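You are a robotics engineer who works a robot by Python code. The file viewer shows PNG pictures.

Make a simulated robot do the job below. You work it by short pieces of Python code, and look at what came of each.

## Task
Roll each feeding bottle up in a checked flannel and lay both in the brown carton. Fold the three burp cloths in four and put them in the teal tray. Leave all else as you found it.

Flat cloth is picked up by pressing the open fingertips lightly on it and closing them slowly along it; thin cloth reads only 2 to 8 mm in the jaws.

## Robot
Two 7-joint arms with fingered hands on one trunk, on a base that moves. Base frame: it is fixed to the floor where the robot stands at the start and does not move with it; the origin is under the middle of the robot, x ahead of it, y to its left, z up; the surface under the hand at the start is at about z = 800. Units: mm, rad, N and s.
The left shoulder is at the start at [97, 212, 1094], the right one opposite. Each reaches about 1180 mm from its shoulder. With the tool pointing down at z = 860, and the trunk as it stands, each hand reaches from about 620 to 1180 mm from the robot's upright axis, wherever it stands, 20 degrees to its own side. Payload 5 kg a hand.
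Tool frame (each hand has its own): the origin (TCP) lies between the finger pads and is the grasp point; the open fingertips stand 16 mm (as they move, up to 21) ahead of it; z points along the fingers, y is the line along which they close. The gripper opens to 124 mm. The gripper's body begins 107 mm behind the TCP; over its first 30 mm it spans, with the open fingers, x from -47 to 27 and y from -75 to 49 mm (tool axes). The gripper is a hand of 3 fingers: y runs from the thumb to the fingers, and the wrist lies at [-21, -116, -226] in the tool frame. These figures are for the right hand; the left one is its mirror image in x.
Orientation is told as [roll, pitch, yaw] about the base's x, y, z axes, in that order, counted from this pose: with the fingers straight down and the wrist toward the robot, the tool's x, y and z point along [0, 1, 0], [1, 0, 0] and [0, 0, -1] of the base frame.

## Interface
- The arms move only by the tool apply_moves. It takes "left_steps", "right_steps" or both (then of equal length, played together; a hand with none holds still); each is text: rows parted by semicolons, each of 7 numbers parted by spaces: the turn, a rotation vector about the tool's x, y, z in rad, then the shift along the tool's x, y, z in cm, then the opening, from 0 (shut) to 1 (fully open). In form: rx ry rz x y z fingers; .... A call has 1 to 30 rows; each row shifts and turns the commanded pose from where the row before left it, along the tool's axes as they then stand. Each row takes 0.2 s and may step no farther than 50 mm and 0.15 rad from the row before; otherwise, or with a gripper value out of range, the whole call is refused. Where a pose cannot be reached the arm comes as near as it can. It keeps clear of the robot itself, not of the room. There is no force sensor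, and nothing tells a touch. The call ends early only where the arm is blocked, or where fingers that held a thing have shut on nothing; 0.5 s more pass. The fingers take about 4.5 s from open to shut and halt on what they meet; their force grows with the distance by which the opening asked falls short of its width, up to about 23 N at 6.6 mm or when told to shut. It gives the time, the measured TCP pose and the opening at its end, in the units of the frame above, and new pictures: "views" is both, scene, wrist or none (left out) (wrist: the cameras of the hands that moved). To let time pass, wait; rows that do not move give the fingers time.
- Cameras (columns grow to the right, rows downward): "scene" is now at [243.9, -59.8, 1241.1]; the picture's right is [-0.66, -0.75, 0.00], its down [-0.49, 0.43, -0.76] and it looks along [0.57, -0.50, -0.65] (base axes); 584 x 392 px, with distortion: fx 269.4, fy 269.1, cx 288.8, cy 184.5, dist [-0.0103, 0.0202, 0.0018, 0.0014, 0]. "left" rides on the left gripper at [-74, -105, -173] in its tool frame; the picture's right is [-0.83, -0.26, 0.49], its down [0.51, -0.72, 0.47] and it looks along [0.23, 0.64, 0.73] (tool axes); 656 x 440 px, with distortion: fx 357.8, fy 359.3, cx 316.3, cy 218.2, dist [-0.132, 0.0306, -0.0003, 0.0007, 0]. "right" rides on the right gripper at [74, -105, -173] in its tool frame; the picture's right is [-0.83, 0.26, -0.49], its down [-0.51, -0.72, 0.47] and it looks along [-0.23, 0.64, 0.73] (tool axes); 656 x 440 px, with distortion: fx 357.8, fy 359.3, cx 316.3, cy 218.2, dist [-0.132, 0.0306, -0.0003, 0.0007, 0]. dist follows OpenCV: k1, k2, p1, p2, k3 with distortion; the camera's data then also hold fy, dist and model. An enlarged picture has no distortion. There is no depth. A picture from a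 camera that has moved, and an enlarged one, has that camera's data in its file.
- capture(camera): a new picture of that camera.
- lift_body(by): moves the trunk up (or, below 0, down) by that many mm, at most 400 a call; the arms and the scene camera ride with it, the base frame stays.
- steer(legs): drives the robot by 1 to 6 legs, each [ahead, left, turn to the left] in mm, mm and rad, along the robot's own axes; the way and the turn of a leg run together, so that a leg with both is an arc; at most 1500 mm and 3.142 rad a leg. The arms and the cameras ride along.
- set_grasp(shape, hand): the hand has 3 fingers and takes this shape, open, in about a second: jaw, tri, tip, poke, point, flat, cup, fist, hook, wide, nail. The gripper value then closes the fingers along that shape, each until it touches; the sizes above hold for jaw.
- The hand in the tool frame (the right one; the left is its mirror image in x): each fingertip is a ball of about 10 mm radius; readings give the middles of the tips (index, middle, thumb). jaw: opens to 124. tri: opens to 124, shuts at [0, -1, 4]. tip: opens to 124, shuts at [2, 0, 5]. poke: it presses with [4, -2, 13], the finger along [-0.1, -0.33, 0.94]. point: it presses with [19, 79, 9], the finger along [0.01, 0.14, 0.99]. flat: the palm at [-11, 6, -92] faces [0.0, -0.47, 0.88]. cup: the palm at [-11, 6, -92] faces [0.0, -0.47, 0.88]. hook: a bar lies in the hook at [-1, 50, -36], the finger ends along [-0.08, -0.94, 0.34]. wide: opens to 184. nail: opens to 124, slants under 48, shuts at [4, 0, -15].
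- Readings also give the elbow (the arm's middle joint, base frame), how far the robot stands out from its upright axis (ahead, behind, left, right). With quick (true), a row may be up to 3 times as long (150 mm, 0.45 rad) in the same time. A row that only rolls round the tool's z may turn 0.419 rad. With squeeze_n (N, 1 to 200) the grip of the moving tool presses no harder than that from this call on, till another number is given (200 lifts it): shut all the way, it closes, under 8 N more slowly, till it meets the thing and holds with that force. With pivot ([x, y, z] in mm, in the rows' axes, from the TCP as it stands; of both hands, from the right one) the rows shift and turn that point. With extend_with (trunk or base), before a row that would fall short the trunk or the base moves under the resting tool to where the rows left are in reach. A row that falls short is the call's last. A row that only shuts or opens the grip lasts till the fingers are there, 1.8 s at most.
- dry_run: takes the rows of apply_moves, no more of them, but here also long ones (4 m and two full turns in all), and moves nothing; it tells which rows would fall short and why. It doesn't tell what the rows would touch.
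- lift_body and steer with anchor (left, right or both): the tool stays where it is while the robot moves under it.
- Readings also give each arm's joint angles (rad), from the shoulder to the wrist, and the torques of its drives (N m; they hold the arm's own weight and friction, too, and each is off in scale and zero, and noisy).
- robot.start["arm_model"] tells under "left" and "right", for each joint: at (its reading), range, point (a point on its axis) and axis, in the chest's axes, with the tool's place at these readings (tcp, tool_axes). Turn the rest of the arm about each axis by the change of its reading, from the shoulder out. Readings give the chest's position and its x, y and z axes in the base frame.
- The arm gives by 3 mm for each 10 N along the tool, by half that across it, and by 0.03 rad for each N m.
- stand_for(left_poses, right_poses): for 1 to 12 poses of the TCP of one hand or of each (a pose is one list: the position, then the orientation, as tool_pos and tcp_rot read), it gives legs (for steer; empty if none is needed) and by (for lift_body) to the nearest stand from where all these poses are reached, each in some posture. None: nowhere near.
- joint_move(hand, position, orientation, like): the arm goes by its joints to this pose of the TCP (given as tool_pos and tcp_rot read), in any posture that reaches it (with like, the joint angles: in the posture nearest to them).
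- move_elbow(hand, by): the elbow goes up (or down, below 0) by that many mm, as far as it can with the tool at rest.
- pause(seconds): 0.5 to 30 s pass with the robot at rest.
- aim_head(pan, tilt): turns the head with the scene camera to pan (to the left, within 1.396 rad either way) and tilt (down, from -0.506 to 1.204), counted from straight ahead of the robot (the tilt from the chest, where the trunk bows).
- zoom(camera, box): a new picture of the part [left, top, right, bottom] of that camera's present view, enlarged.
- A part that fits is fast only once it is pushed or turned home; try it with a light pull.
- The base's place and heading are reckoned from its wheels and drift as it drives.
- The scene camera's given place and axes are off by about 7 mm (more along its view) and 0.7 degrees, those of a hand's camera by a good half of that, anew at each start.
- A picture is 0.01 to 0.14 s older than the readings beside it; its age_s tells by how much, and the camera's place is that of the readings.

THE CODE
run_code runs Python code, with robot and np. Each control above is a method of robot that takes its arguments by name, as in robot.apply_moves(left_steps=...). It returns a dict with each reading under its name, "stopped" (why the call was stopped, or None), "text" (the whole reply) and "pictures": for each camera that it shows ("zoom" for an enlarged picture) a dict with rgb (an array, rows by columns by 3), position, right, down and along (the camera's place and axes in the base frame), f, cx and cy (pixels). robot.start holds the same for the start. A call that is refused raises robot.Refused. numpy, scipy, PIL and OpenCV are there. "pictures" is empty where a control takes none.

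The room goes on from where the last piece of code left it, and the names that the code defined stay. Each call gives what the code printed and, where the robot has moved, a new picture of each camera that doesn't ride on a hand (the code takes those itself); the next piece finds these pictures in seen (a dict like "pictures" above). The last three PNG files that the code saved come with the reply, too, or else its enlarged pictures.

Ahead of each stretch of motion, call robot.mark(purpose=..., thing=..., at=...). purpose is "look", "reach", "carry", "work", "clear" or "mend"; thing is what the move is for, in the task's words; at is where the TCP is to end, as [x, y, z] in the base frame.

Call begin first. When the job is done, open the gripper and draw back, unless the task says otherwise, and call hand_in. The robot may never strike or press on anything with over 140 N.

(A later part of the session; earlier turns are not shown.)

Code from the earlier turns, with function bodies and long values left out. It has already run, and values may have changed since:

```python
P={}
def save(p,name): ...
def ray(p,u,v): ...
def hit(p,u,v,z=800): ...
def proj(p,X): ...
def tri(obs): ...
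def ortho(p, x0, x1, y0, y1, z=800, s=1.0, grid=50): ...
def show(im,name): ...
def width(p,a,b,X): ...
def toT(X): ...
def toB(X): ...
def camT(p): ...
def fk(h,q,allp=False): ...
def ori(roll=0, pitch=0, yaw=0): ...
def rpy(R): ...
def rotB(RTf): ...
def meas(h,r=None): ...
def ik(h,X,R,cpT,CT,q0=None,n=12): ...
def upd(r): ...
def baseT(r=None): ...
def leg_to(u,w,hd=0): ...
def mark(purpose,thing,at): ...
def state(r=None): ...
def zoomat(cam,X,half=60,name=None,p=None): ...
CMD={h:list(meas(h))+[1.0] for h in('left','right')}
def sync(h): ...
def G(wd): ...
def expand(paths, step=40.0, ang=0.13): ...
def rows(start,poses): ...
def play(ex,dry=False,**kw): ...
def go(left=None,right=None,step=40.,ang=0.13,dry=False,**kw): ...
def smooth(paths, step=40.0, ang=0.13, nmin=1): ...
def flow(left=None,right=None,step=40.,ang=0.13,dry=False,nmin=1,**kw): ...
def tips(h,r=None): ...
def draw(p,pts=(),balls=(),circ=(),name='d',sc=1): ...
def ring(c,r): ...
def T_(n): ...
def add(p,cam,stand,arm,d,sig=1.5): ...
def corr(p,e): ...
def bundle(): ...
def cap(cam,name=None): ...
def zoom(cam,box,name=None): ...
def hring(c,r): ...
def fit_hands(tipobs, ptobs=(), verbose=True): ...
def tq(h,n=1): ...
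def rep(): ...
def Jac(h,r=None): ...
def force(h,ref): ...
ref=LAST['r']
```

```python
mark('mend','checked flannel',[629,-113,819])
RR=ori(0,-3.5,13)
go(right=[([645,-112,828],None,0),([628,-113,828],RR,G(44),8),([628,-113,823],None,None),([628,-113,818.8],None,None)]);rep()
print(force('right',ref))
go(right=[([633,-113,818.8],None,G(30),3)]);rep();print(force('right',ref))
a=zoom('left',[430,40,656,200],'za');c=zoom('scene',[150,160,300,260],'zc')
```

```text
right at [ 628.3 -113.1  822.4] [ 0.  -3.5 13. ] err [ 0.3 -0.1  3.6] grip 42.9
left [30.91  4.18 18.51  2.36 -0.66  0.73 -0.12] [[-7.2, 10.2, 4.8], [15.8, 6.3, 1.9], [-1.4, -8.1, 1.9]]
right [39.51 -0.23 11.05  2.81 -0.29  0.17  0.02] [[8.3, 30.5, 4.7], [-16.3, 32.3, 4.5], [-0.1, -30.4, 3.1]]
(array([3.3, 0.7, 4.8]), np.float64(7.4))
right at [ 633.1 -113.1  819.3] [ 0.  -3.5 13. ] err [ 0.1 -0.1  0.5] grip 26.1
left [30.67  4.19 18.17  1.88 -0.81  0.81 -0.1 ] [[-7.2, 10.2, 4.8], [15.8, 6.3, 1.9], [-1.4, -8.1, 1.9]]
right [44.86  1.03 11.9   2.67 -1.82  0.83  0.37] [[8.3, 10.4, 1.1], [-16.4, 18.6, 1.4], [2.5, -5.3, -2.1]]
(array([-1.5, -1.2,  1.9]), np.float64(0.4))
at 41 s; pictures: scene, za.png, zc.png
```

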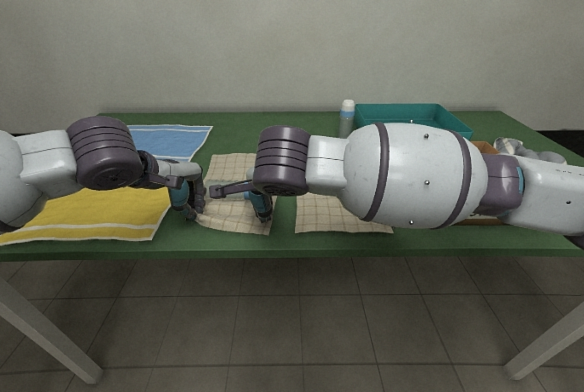

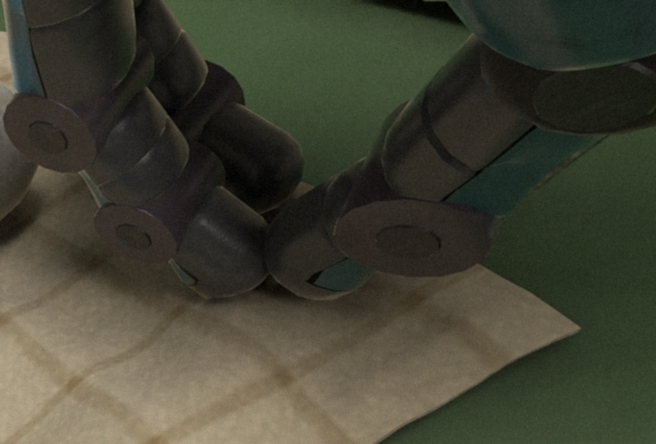

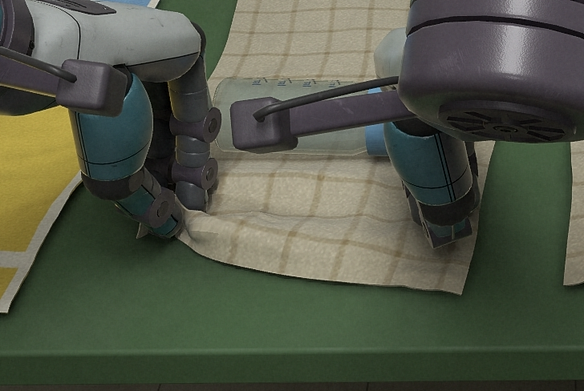

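```python
RR=ori(0,-2.5,13)
go(right=[([632,-113,829],None,G(32)),([617,-115,828],RR,G(44),3),([617,-115,823],None,None),([617,-115,820.6],None,None)]);rep()
print(force('right',ref))
a=zoom('left',[480,60,656,190],'za');c=zoom('scene',[220,190,310,250],'zc');b=zoom('right',[240,230,420,410],'zb')
```

```text
right at [ 617.6 -114.7  822.3] [-0.2 -2.5 13. ] err [0.6 0.3 1.7] grip 42.9
left [29.71  3.23 18.33  3.02 -0.92  0.85 -0.11] [[-7.2, 10.2, 4.8], [15.8, 6.3, 1.9], [-1.4, -8.1, 1.9]]
right [41.89 -0.72 11.76  2.42 -1.21  0.52  0.17] [[9.5, 31.5, 5.1], [-16.1, 32.4, 4.7], [0.0, -32.8, 2.9]]
(array([ 0.3, -0.6,  3.5]), np.float64(3.4))
at 42 s; pictures: scene, za.png, zc.png, zb.png
```

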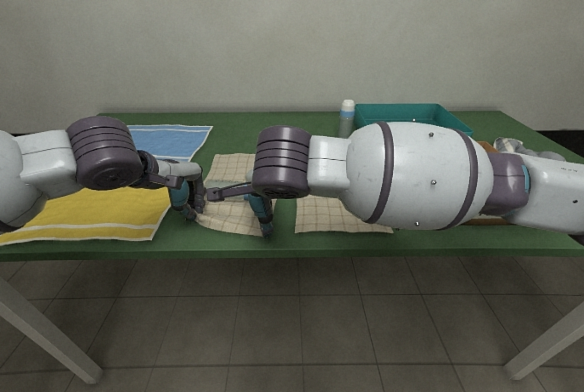

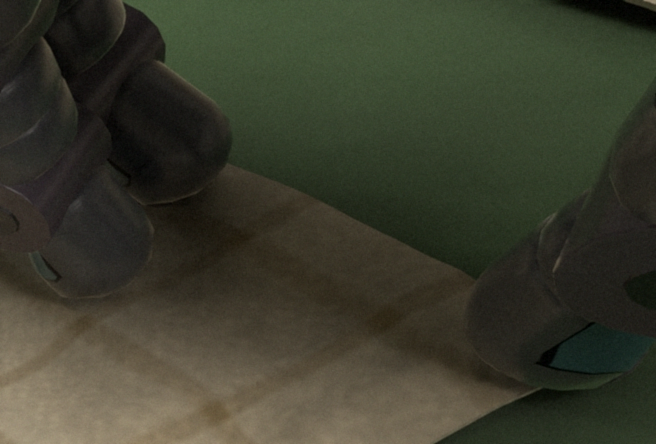

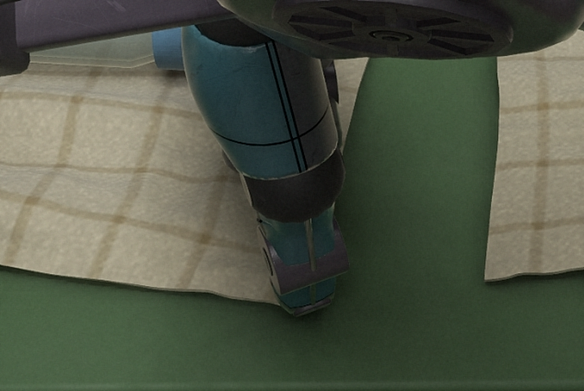

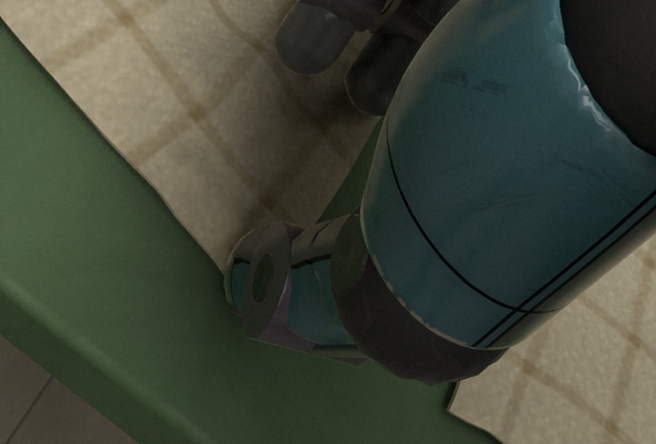

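```python
go(right=[([621,-114,821.0],None,G(28),5)]);rep();print(force('right',ref))
a=zoom('left',[480,60,656,190],'za');c=zoom('scene',[220,190,310,250],'zc')
```

```text
right at [ 621.2 -114.6  821.4] [-0.2 -2.5 13. ] err [ 0.2 -0.6  0.4] grip 24.4
left [30.67  4.09 17.98  2.3  -0.78  0.86 -0.14] [[-7.2, 10.2, 4.8], [15.8, 6.3, 1.9], [-1.4, -8.1, 1.9]]
right [43.28  1.12 12.89  2.94 -1.66  0.65  0.3 ] [[9.0, 20.5, 3.8], [-16.0, 20.8, 2.9], [-0.1, -19.1, 3.3]]
(array([-0.2, -0.3,  1. ]), np.float64(0.7))
at 44 s; pictures: scene, za.png, zc.png
```

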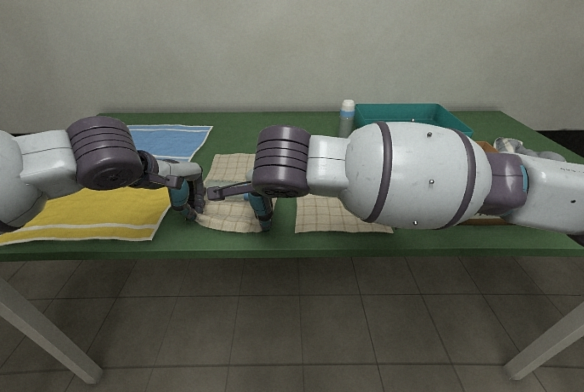

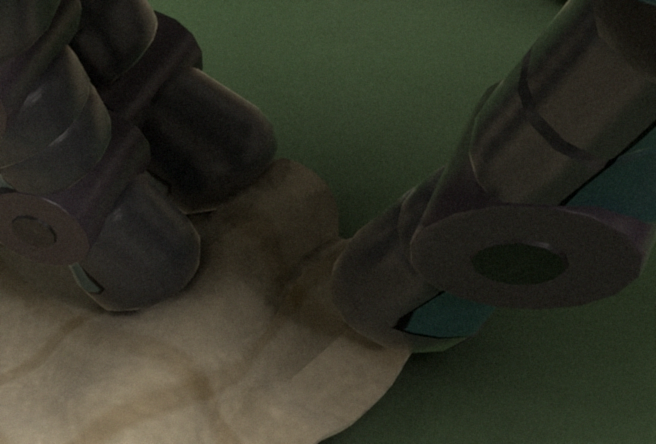

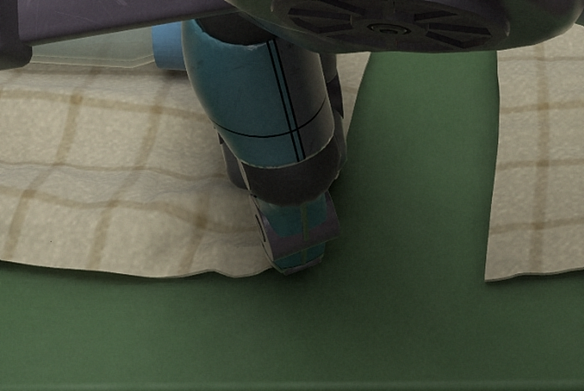

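```python
go(right=[([628,-112,820.2],None,0,7),(None,None,0)]);rep();print(force('right',ref))
a=zoom('left',[450,40,656,190],'za');c=zoom('scene',[150,160,300,260],'zc');cap('left','l1');
```

```text
right at [ 627.5 -112.   820.1] [-0.2 -2.5 13. ] err [-0.5 -0.  -0.1] grip 5.8
left [30.59  4.6  18.22  2.07 -0.8   0.81 -0.12] [[-7.2, 10.2, 4.8], [15.8, 6.3, 1.9], [-1.4, -8.1, 1.9]]
right [44.5   0.74 12.    2.36 -1.65  0.69  0.31] [[8.7, 9.6, 4.8], [-15.1, 6.7, 2.0], [-0.3, -1.3, -1.4]]
(array([-1. , -0.7,  2. ]), np.float64(1.1))
at 46 s; pictures: scene, za.png, zc.png, l1.png
```

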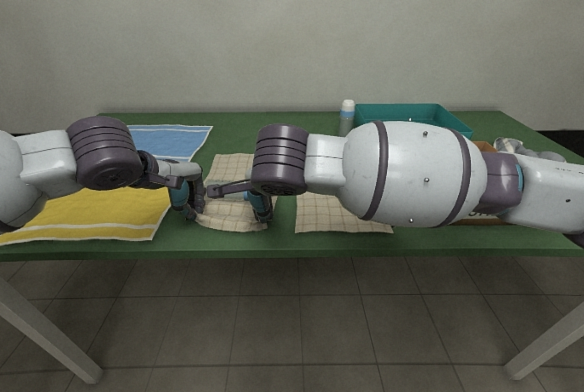

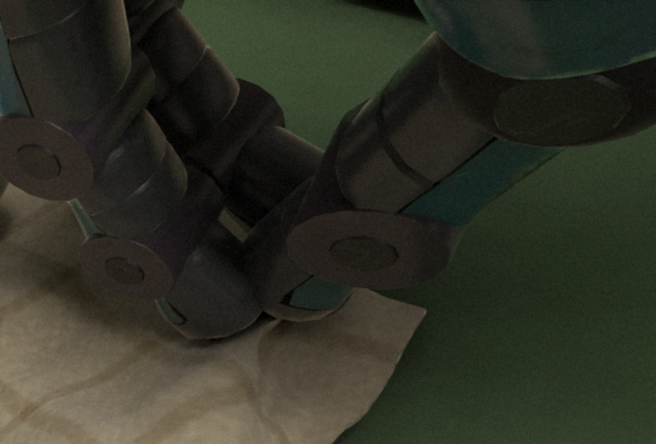

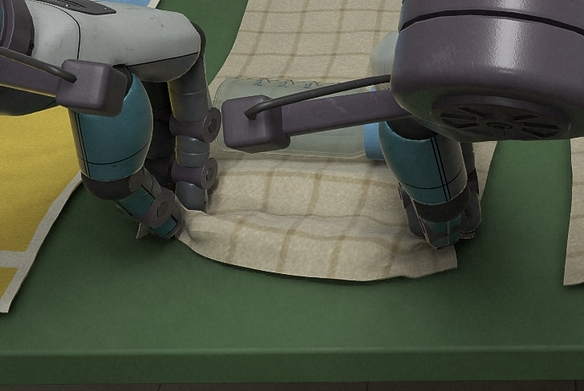

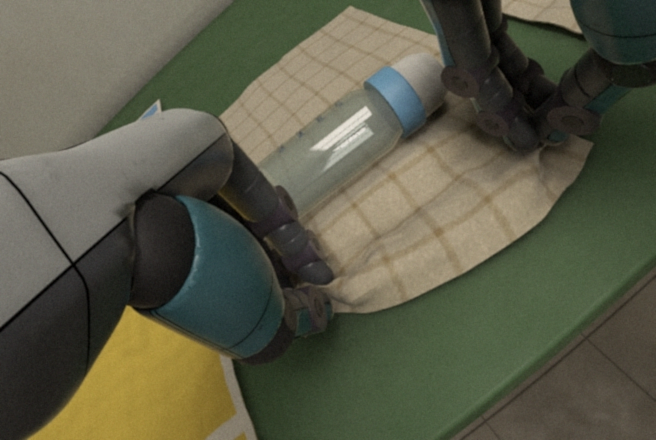

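```python
mark('work','checked flannel',[700,50,880])
flow(left=[([646,49,835],None,None),([665,52,865],None,None),([695,54,880],None,None)],right=[([638,-113,841],None,None),([662,-116,874],None,None),([696,-118,892],None,None)],step=12);rep()
c=zoom('scene',[150,130,330,250],'zc');cap('left','l1');cap('right','r1');
```

```text
STOPPED: stopped in row 9 (right hand): the held thing left the tool; the commanded pose is now the measured one
time: 47.9
left_tool_pos: [681.8, -145.8, 879.0]
left_tcp_rot: [0.002, -0.021, -0.517]
left_grip_width: 1.7
left_shape: jaw
left_fingertips: [[-7.2, 10.2, 4.8], [15.8, 6.3, 1.9], [-1.4, -8.1, 1.9]]
left_joint angles: [2.103, 1.045, -1.44, 1.967, 1.093, -1.136, 0.785]
left_joint torques: [34.51, 1.95, 18.91, 1.55, -0.79, 0.93, -0.02]
left_elbow: [400.0, 332.8, 1073.8]
right_tool_pos: [631.0, -311.9, 891.0]
right_tcp_rot: [-0.003, -0.042, -0.063]
right_grip_width: 0.0
right_shape: jaw
right_fingertips: [[8.0, 7.0, 4.4], [-16.2, 4.1, 3.2], [-0.9, -5.1, 2.3]]
right_joint angles: [2.091, 0.501, -1.408, 1.869, 0.895, -1.403, 1.133]
right_joint torques: [47.95, 0.87, 14.39, 0.2, -1.69, 0.9, 0.22]
right_elbow: [259.8, -689.1, 1055.1]
left joints allow a turn about the tool's z of: [3.491, -2.269]
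right joints allow a turn about the tool's z of: [2.094, -3.84]
trunk travel left (down, up): [-283.0, 280.0]
robot x, y, heading: [-133.4, -141.6, -0.299]
stands out: [840.0, 300.0, 690.0, 490.0]
chest position: [-51.2, -164.6, 1105.9]
chest axes: [[0.7758, -0.2373, -0.5847], [0.2924, 0.9563, -0.0001], [0.5592, -0.1709, 0.8113]]
head pan, tilt: [0.0, 0.648]
stopped in row 9 (right hand): the held thing left the tool; the commanded pose is now the measured one
left at [694.9  56.4 879. ] [  0.1  -1.2 -12.9] err [0. 0. 0.] grip 1.7
right at [ 694.  -117.3  891. ] [-0.2 -2.4 13.1] err [0. 0. 0.] grip 0.0
left [34.51  1.95 18.91  1.55 -0.79  0.93 -0.02] [[-7.2, 10.2, 4.8], [15.8, 6.3, 1.9], [-1.4, -8.1, 1.9]]
right [47.95  0.87 14.39  0.2  -1.69  0.9   0.22] [[8.0, 7.0, 4.4], [-16.2, 4.1, 3.2], [-0.9, -5.1, 2.3]]
at 48 s; pictures: scene, zc.png, l1.png, r1.png
```

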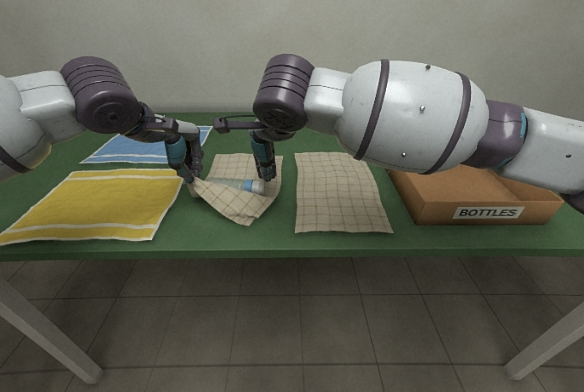

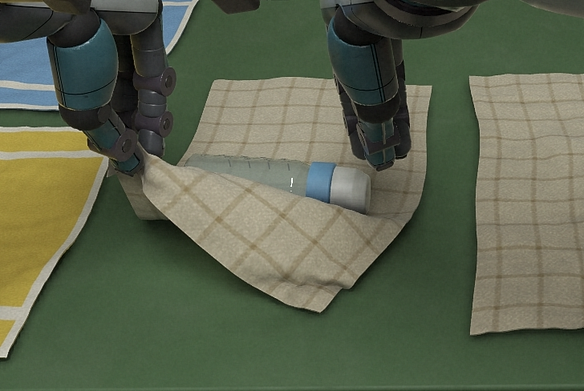

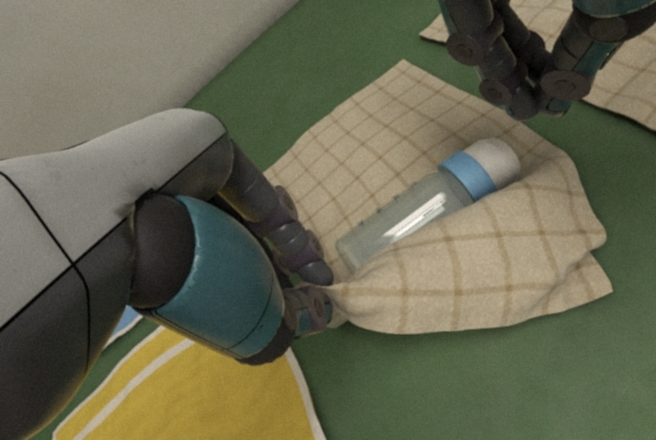

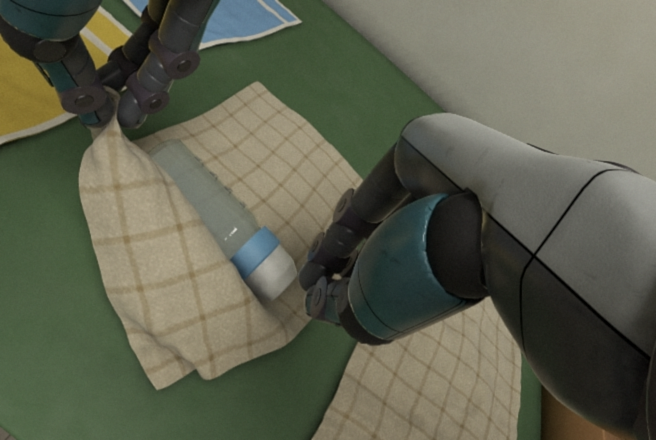

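```python
OFF={'left':np.array([2.6,0.2,-0.5]),'right':np.array([-4.2,0,-5.]),'scene':np.zeros(3)}
def sh(p,cam):
    q=dict(p);q['position']=p['position']+OFF[cam];return q
zc,l1,r1=P['zc'],sh(P['l1'],'left'),sh(P['r1'],'right')
print('NR',tri([(zc,322,311),(l1,612,291),(r1,157,389)]))
print('ridge',tri([(zc,350,287),(l1,606,240),(r1,207,379)]))
print('FR',tri([(zc,431,85),(l1,403,60)]),'FL',tri([(zc,214,80),(r1,258,81)]))
print('cap',tri([(zc,368,192),(l1,508,154),(r1,285,285)]))
show(np.hstack([ortho(zc,540,960,-220,130,z=805,s=1.5,grid=50),ortho(l1,540,960,-220,130,z=805,s=1.5,grid=50)]),'o0')
a=zoom('right',[60,200,330,420],'za');b=zoom('left',[400,130,656,350],'zb')
```

```text
NR (array([608.53, -80.86, 807.07]), [1.6, 1.8, 1.4])
ridge (array([ 630.15, -100.81,  810.85]), [1.4, 0.8, 1.7])
FR (array([ 910.78, -152.36,  804.82]), [1.5, 1.5]) FL (array([920.95,  57.28, 806.25]), [0.9, 0.9])
cap (array([ 713.33, -106.39,  828.17]), [1.8, 1.7, 0.4])
at 48 s; pictures: o0.png, za.png, zb.png
```

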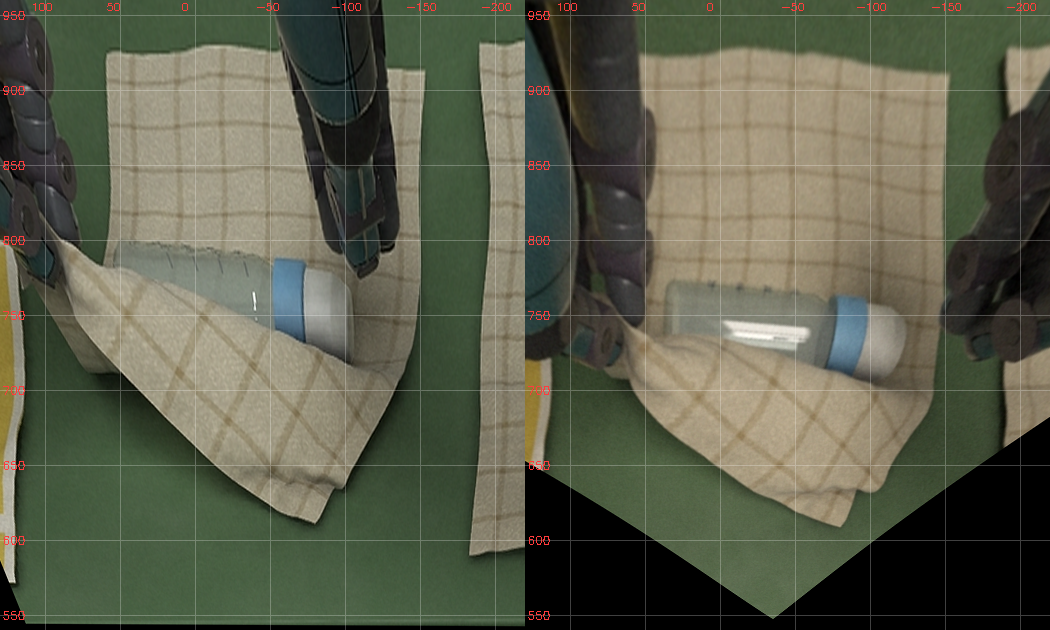

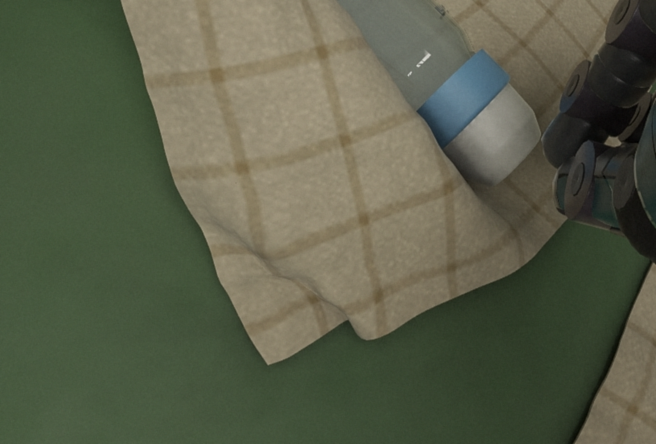

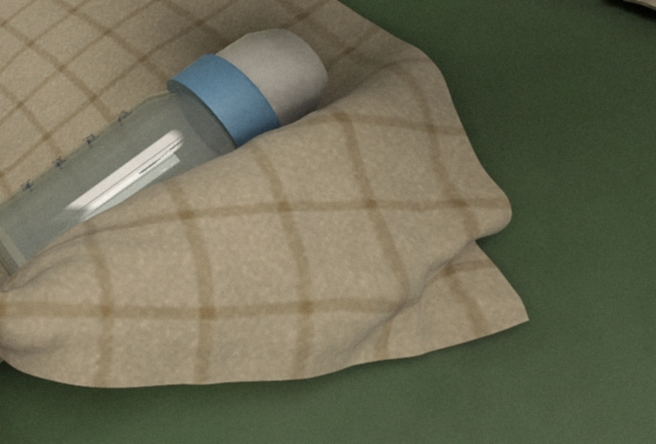

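```python
mark('mend','checked flannel',[648,-79,821])
RR=ori(0,-2.7,10)
CMD['right'][2]=0;CMD['left'][2]=0
flow(right=[([665,-100,880],RR,G(25)),([648,-79,845],RR,G(42)),([648,-79,826],RR,G(42))],step=14)
go(right=[([648,-79,820.8],None,None,2)]);rep();print(force('right',ref))
a=zoom('left',[400,130,656,350],'za');c=zoom('scene',[180,160,300,240],'zc')
```

```text
right at [647.8 -80.2 826. ] [ 0.  -2.7 10. ] err [-0.2 -1.2  0. ] grip 41.5
right at [647.6 -80.3 822.7] [ 0.  -2.7 10.1] err [-0.4 -1.3  1.9] grip 41.8
left [34.54  1.97 19.48  1.31 -0.74  0.95 -0.18] [[-7.2, 10.2, 4.8], [15.8, 6.3, 1.9], [-1.4, -8.1, 1.9]]
right [43.58 -0.3  11.93  1.37 -1.29  0.55  0.21] [[9.2, 31.1, 5.1], [-16.0, 30.7, 3.4], [0.0, -32.8, 3.6]]
(array([-0.6, -0.5,  3.2]), np.float64(2.6))
at 52 s; pictures: scene, za.png, zc.png
```

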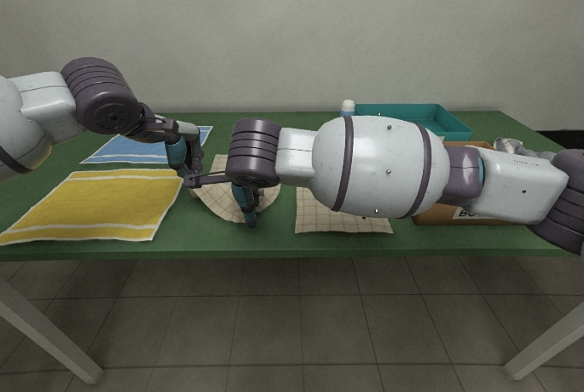

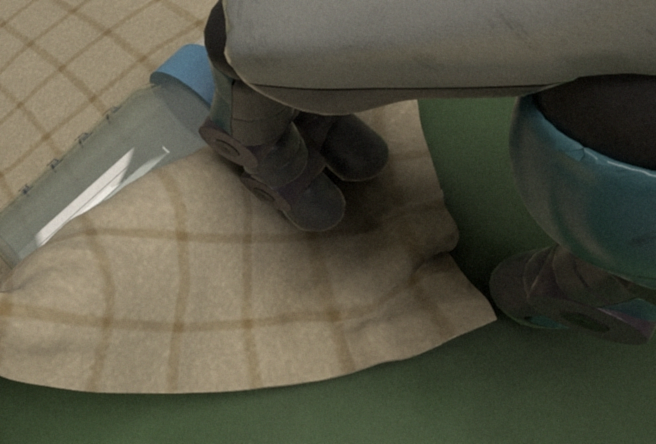

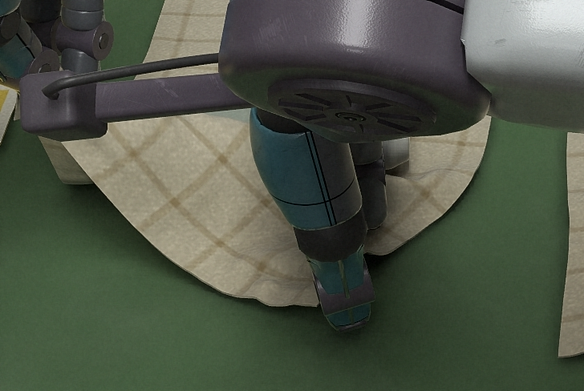

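```python
za=sh(P['za'],'left')
print('corner',hit(za,497,320,805),'ridge',hit(za,452,248,808),'side',hit(za,420,100,806),'near edge',hit(za,370,362,806),hit(za,250,390,815))
print(tips('right')+OFF['right'])
print('thumb seen',hit(za,525,290,813),'index',hit(za,315,203,813),'mid',hit(za,358,152,813))
show(ortho(za,560,760,-160,60,z=806,s=3,grid=20),'o0')
```

```text
corner [613.32 -74.28 805.  ] ridge [635.27 -83.65 808.  ] side [ 680.36 -123.22  806.  ] near edge [624.75 -39.5  806.  ] [637.33  -5.36 815.  ]
[[672.63 -65.75 814.07]
 [676.58 -90.64 815.75]
 [611.34 -86.04 812.56]]
thumb seen [613.68 -83.51 813.  ] index [672.3 -67.6 813. ] mid [676.84 -91.56 813.  ]
at 52 s; pictures: o0.png
```

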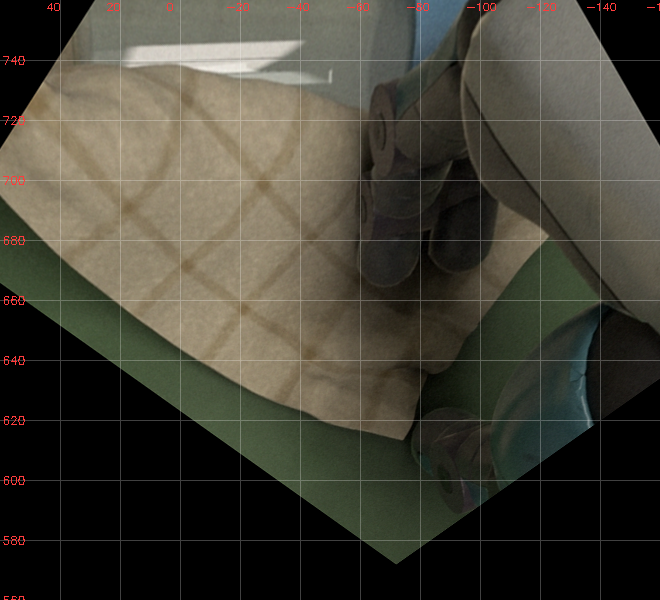

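```python
F=CMD['right'][0]+CMD['right'][1]@[-3.5,31,4.5]
def aboutF(R,wd,dz=0,d=(0,0)): return (F+[d[0],d[1],dz]-R@[-3.5,wd/2+10,4.5],R,G(wd))
path=[aboutF(ori(0,2,8),42,0.5),aboutF(ori(0,2,-1),35,0.5,(0,3))+(2,),aboutF(ori(0,-3,-1),35,0,(0,3))+(2,)]
go(right=path,dry=True)
go(right=path);rep();print(force('right',ref))
a=zoom('left',[400,130,656,350],'za');c=zoom('scene',[180,160,300,240],'zc')
```

```text
5 rows: every row is in reach
right fingertips at the last pose, as now bent (base frame): [[636.0, -257.0, 818.0], [628.0, -279.0, 819.0], [573.0, -246.0, 815.0]]
right at [650.9 -71.4 822.5] [ 0.3 -2.9 -1.1] err [-0.8 -1.3  1.7] grip 33.1
left [34.46  1.88 19.52  1.38 -0.84  0.91 -0.09] [[-7.2, 10.2, 4.8], [15.8, 6.3, 1.9], [-1.4, -8.1, 1.9]]
right [44.24 -1.86 12.18  2.28 -1.3   0.12  0.12] [[8.4, 26.8, 4.6], [-15.2, 27.2, 5.6], [0.4, -26.3, 4.2]]
(array([1.2, 1.2, 1.1]), np.float64(2.4))
at 53 s; pictures: scene, za.png, zc.png
```

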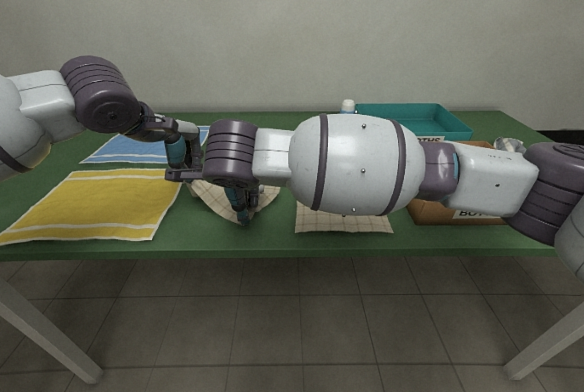

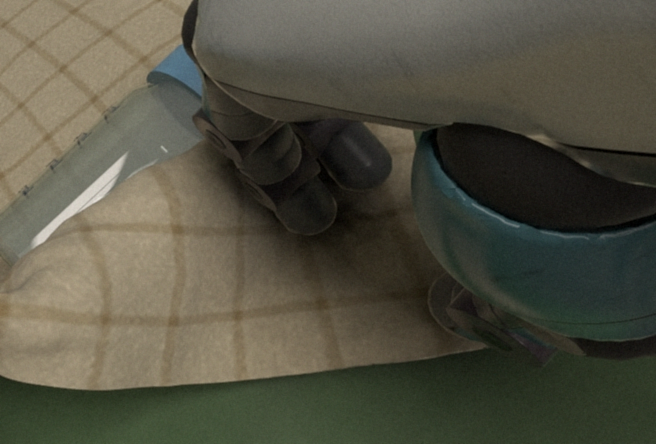

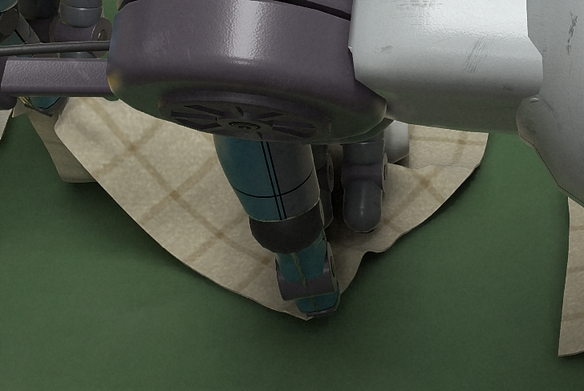

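```python
X=CMD['right'][0].copy()
go(right=[(X+[2,0,-0.8],ori(0,-4.5,-1),G(16),6)]);rep();print(force('right',ref))
a=zoom('left',[400,130,656,350],'za');c=zoom('scene',[200,180,290,240],'zc')
```

```text
right at [653.1 -71.8 819.8] [-0.2 -4.3 -1.1] err [-0.6 -1.7 -0.2] grip 13.9
left [34.8   2.04 19.49  1.67 -0.8   0.95 -0.09] [[-7.2, 10.2, 4.8], [15.8, 6.3, 1.9], [-1.4, -8.1, 1.9]]
right [46.18 -2.41 13.6   1.67 -1.75  0.27  0.25] [[8.1, 10.6, 4.5], [-14.0, 13.6, 2.7], [0.9, -6.3, 0.8]]
(array([ 0.1,  0.7, -0.9]), np.float64(-0.7))
at 55 s; pictures: scene, za.png, zc.png
```

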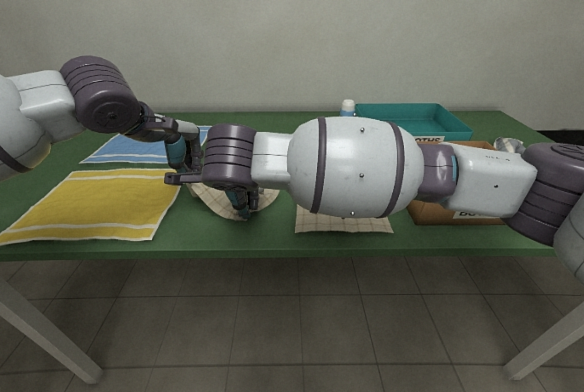

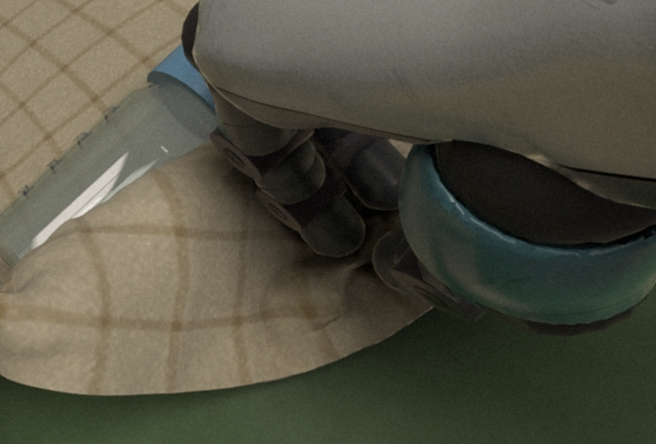

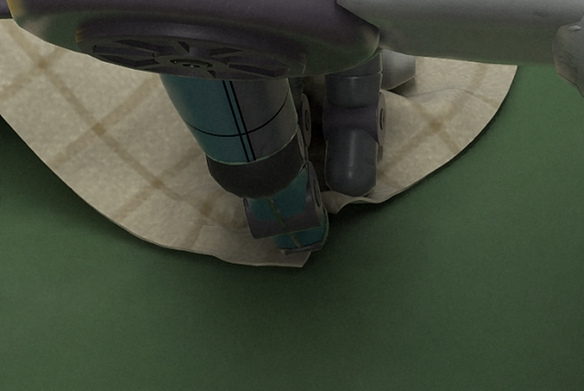

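```python
a=zoom('right',[250,220,400,350],'za');b=zoom('left',[490,210,620,300],'zb');c=zoom('scene',[225,195,275,228],'zc')
```

```text
at 55 s; pictures: za.png, zb.png, zc.png
```

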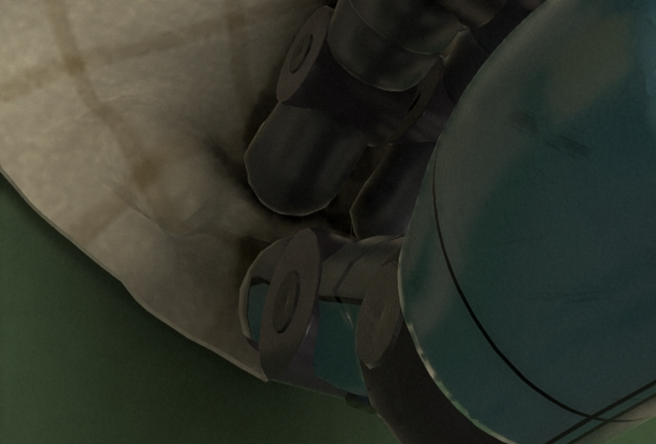

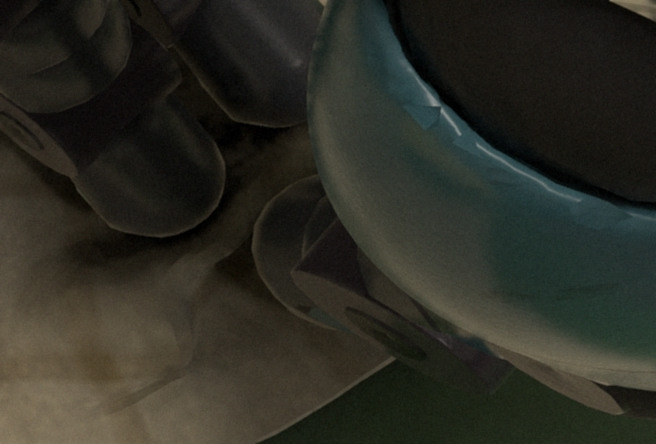

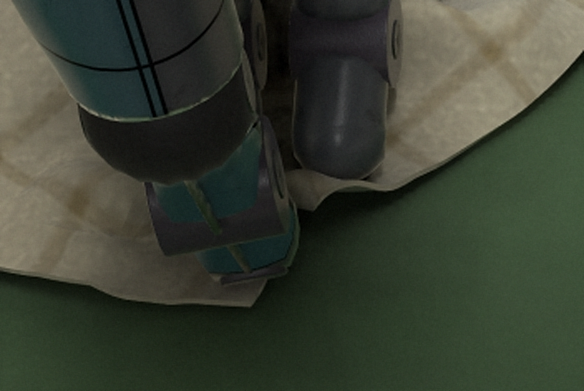

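```python
go(right=[([648,-69,820.9],ori(0,-2.6,0),G(54),8)],squeeze_n=5);rep();print(force('right',ref))
a=zoom('right',[200,200,420,400],'za');b=zoom('left',[400,130,656,350],'zb');c=zoom('scene',[200,180,290,240],'zc')
```

```text
right at [647.9 -70.4 822.2] [ 0.  -2.6 -0.1] err [-0.1 -1.4  1.3] grip 55.1
left [34.04  1.92 19.4   1.73 -0.6   0.9  -0.03] [[-7.2, 10.2, 4.8], [15.8, 6.3, 1.9], [-1.4, -8.1, 1.9]]
right [43.99 -1.84 11.84  3.68 -1.11  0.29  0.19] [[8.9, 35.3, 5.3], [-16.3, 36.6, 5.2], [-0.6, -43.2, 2.6]]
(array([2.5, 0.6, 0.9]), np.float64(2.9))
at 58 s; pictures: scene, za.png, zb.png, zc.png
```

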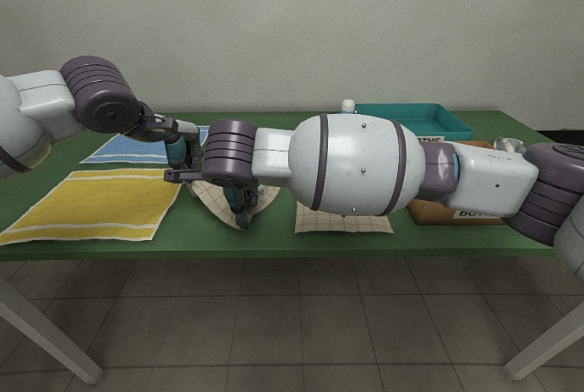

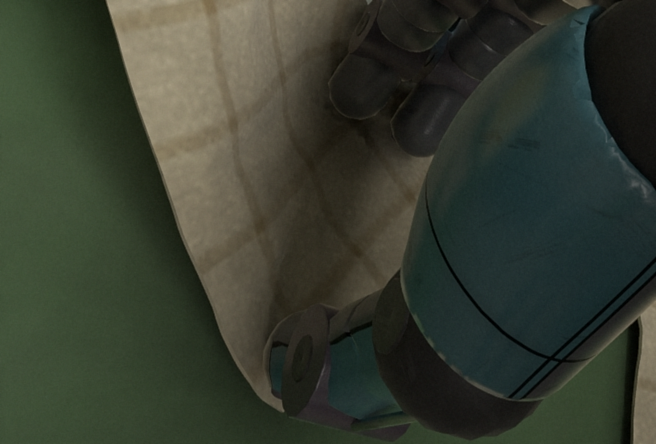

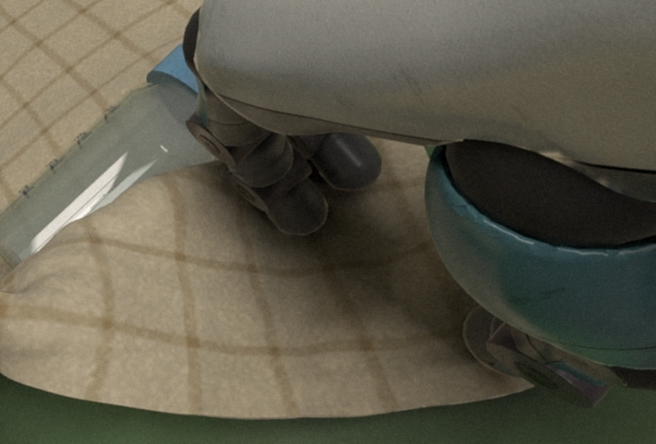

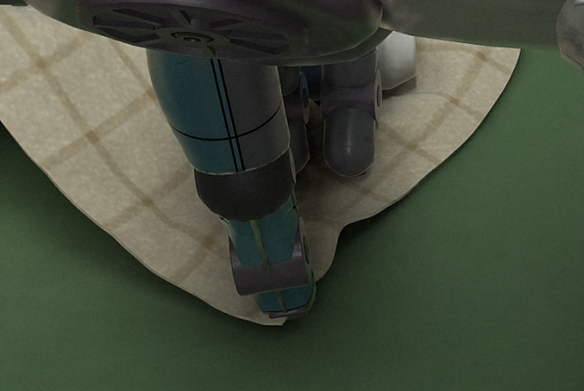

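```python
go(right=[([654,-69,820.6],ori(0,-3.2,0),G(26),8)],squeeze_n=5);rep();print(force('right',ref))
a=zoom('right',[200,200,420,400],'za');b=zoom('left',[400,130,656,350],'zb');c=zoom('scene',[200,180,290,240],'zc')
```

```text
right at [652.7 -70.9 822.1] [ 0.  -2.9 -0.1] err [-1.3 -1.9  1.5] grip 31.0
left [35.22  1.97 19.96  1.24 -0.69  0.9  -0.17] [[-7.2, 10.2, 4.8], [15.8, 6.3, 1.9], [-1.4, -8.1, 1.9]]
right [44.84 -1.2  12.36  1.88 -1.92  0.25  0.16] [[7.5, 22.8, 4.4], [-14.5, 23.9, 4.2], [0.3, -23.8, 3.6]]
(array([-1.1,  0.8,  1. ]), np.float64(0.3))
at 60 s; pictures: scene, za.png, zb.png, zc.png
```

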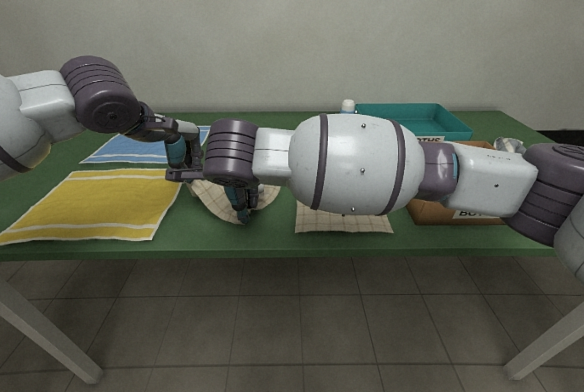

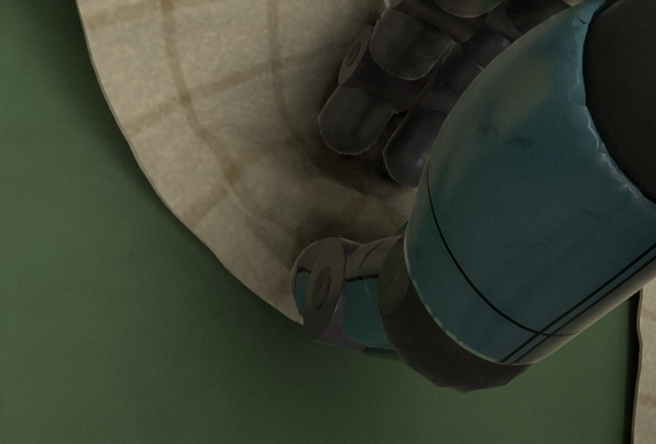

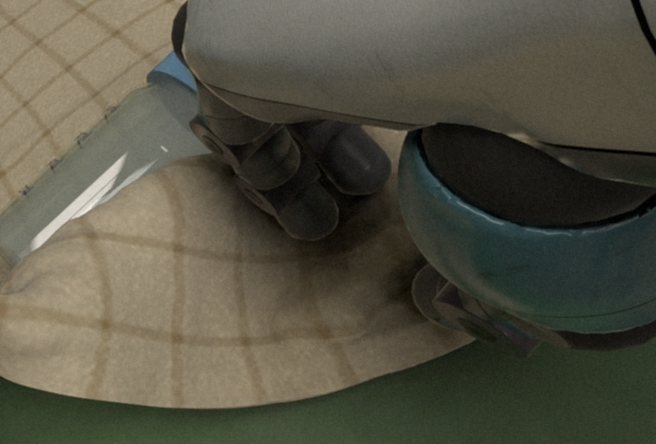

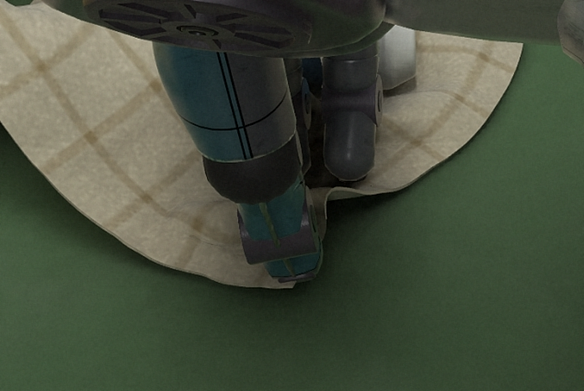

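```python
go(right=[([658,-69,820.3],ori(0,-4.5,0),G(4),8),(None,None,0)],squeeze_n=5);rep();print(force('right',ref))
a=zoom('right',[200,200,420,400],'za');b=zoom('left',[400,130,656,350],'zb');c=zoom('scene',[200,180,290,240],'zc')
```

```text
right at [655.7 -70.2 822.1] [ 0.1 -4.3  0. ] err [-2.3 -1.2  1.8] grip 18.8
left [35.1   2.41 19.76  1.64 -0.82  0.89 -0.09] [[-7.2, 10.2, 4.8], [15.8, 6.3, 1.9], [-1.4, -8.1, 1.9]]
right [43.68  0.02 11.61  0.83 -1.64  0.17  0.21] [[8.4, 16.8, 4.2], [-15.1, 17.6, 4.7], [-0.3, -18.0, 3.1]]
(array([-1.9,  1. ,  3.4]), np.float64(2.2))
at 63 s; pictures: scene, za.png, zb.png, zc.png
```

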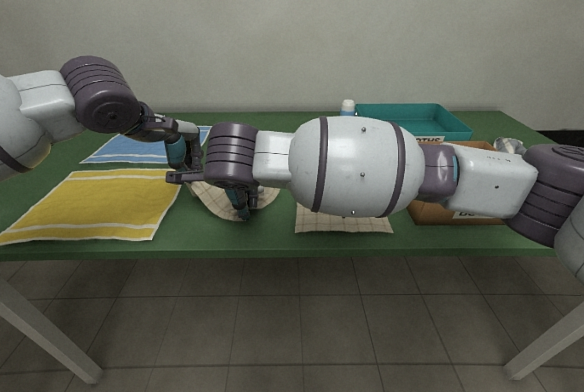

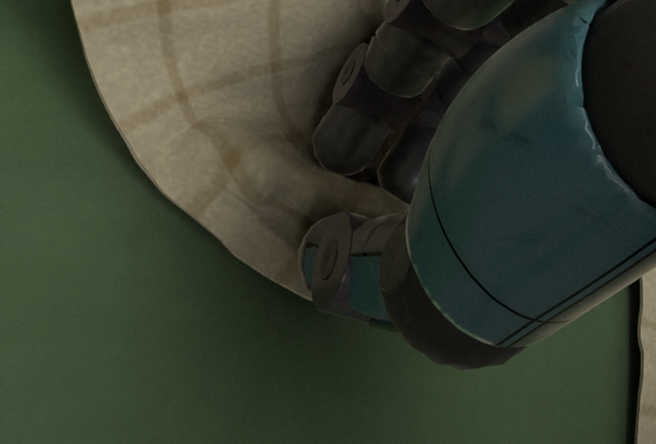

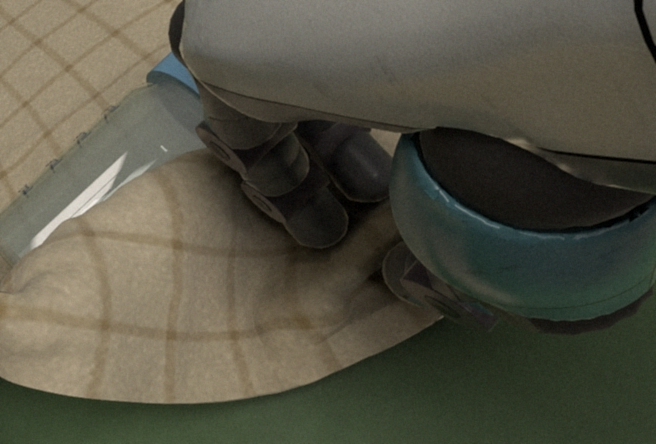

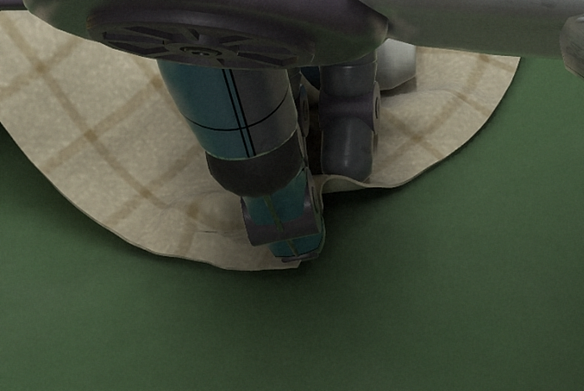

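```python
go(right=[([656,-69,821.0],ori(0,-4,0),0,2),(None,None,0)],squeeze_n=8);rep();print(force('right',ref))
a=zoom('right',[200,200,420,400],'za');b=zoom('left',[400,130,656,350],'zb');c=zoom('scene',[200,180,290,240],'zc')
```

```text
right at [654.7 -70.8 820.4] [ 0.1 -3.8  0. ] err [-1.3 -1.8 -0.6] grip 11.3
left [34.76  2.55 19.85  1.35 -0.72  0.95 -0.04] [[-7.2, 10.2, 4.8], [15.8, 6.3, 1.9], [-1.4, -8.1, 1.9]]
right [45.84 -2.05 12.77  2.24 -1.56  0.18  0.1 ] [[8.1, 10.7, 3.4], [-15.3, 12.2, 4.0], [1.2, -10.8, 1.9]]
(array([ 0.9,  1.2, -0.3]), np.float64(0.6))
at 64 s; pictures: scene, za.png, zb.png, zc.png
```

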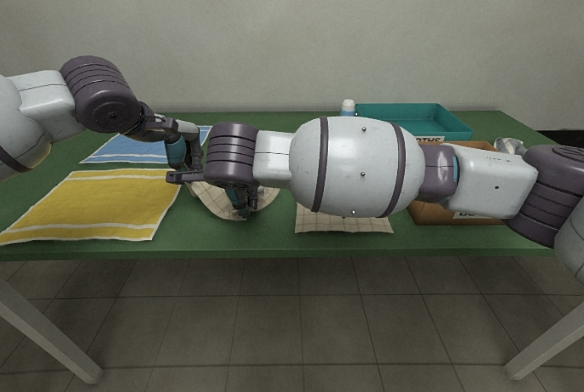

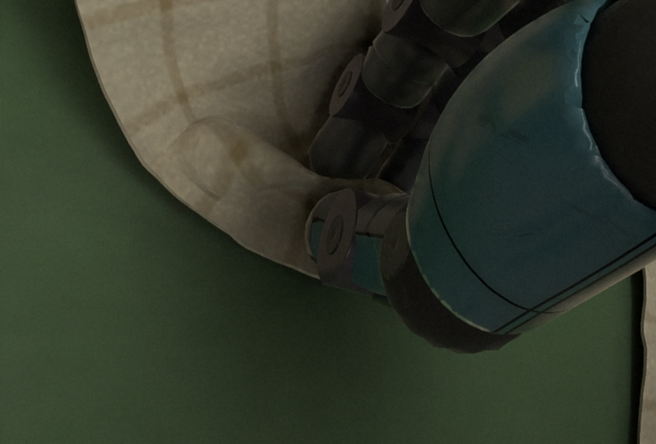

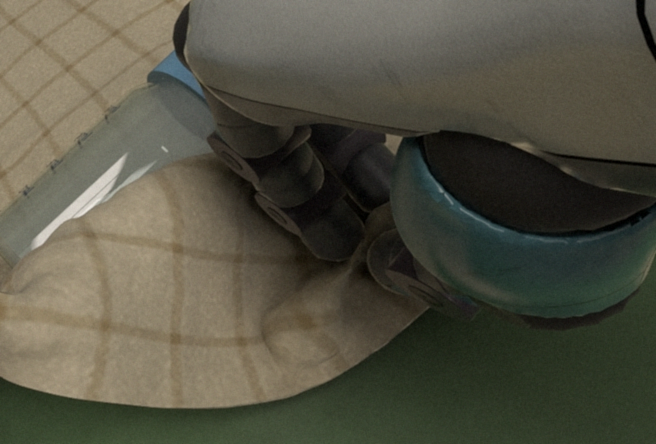

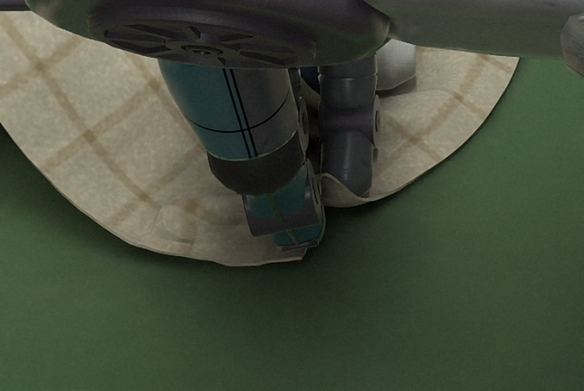

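```python
go(right=[([655,-69,819.5],None,0),(None,None,0)],squeeze_n=13);rep()
mark('work','checked flannel',[690,-108,880])
flow(right=[([657,-74,835],ori(0,-3,3),0),([672,-92,860],ori(0,-2,10),0)],step=10);rep()
cap('right','r1');cap('left','l1');c=zoom('scene',[150,130,330,250],'zc')
```

```text
right at [653.7 -70.6 820.2] [ 0.1 -3.8  0. ] err [-1.3 -1.6  0.7] grip 7.0
left [34.66  2.12 18.99  0.92 -0.68  1.   -0.05] [[-7.2, 10.2, 4.8], [15.8, 6.3, 1.9], [-1.4, -8.1, 1.9]]
right [45.28 -0.72 13.2   2.36 -1.32  0.23  0.24] [[8.9, 9.9, 4.4], [-15.6, 9.5, 3.1], [0.5, -7.9, 0.4]]
right at [671.5 -93.9 859.9] [ 0.2 -1.9  9.9] err [-0.5 -1.9 -0.1] grip 5.5
left [34.25  1.87 19.79  1.35 -0.79  0.87 -0.01] [[-7.2, 10.2, 4.8], [15.8, 6.3, 1.9], [-1.4, -8.1, 1.9]]
right [47.18 -0.37 13.56  0.86 -1.76  0.85  0.31] [[7.8, 9.8, 4.7], [-15.5, 7.2, 3.4], [1.1, -8.4, 1.6]]
at 66 s; pictures: scene, r1.png, l1.png, zc.png
```

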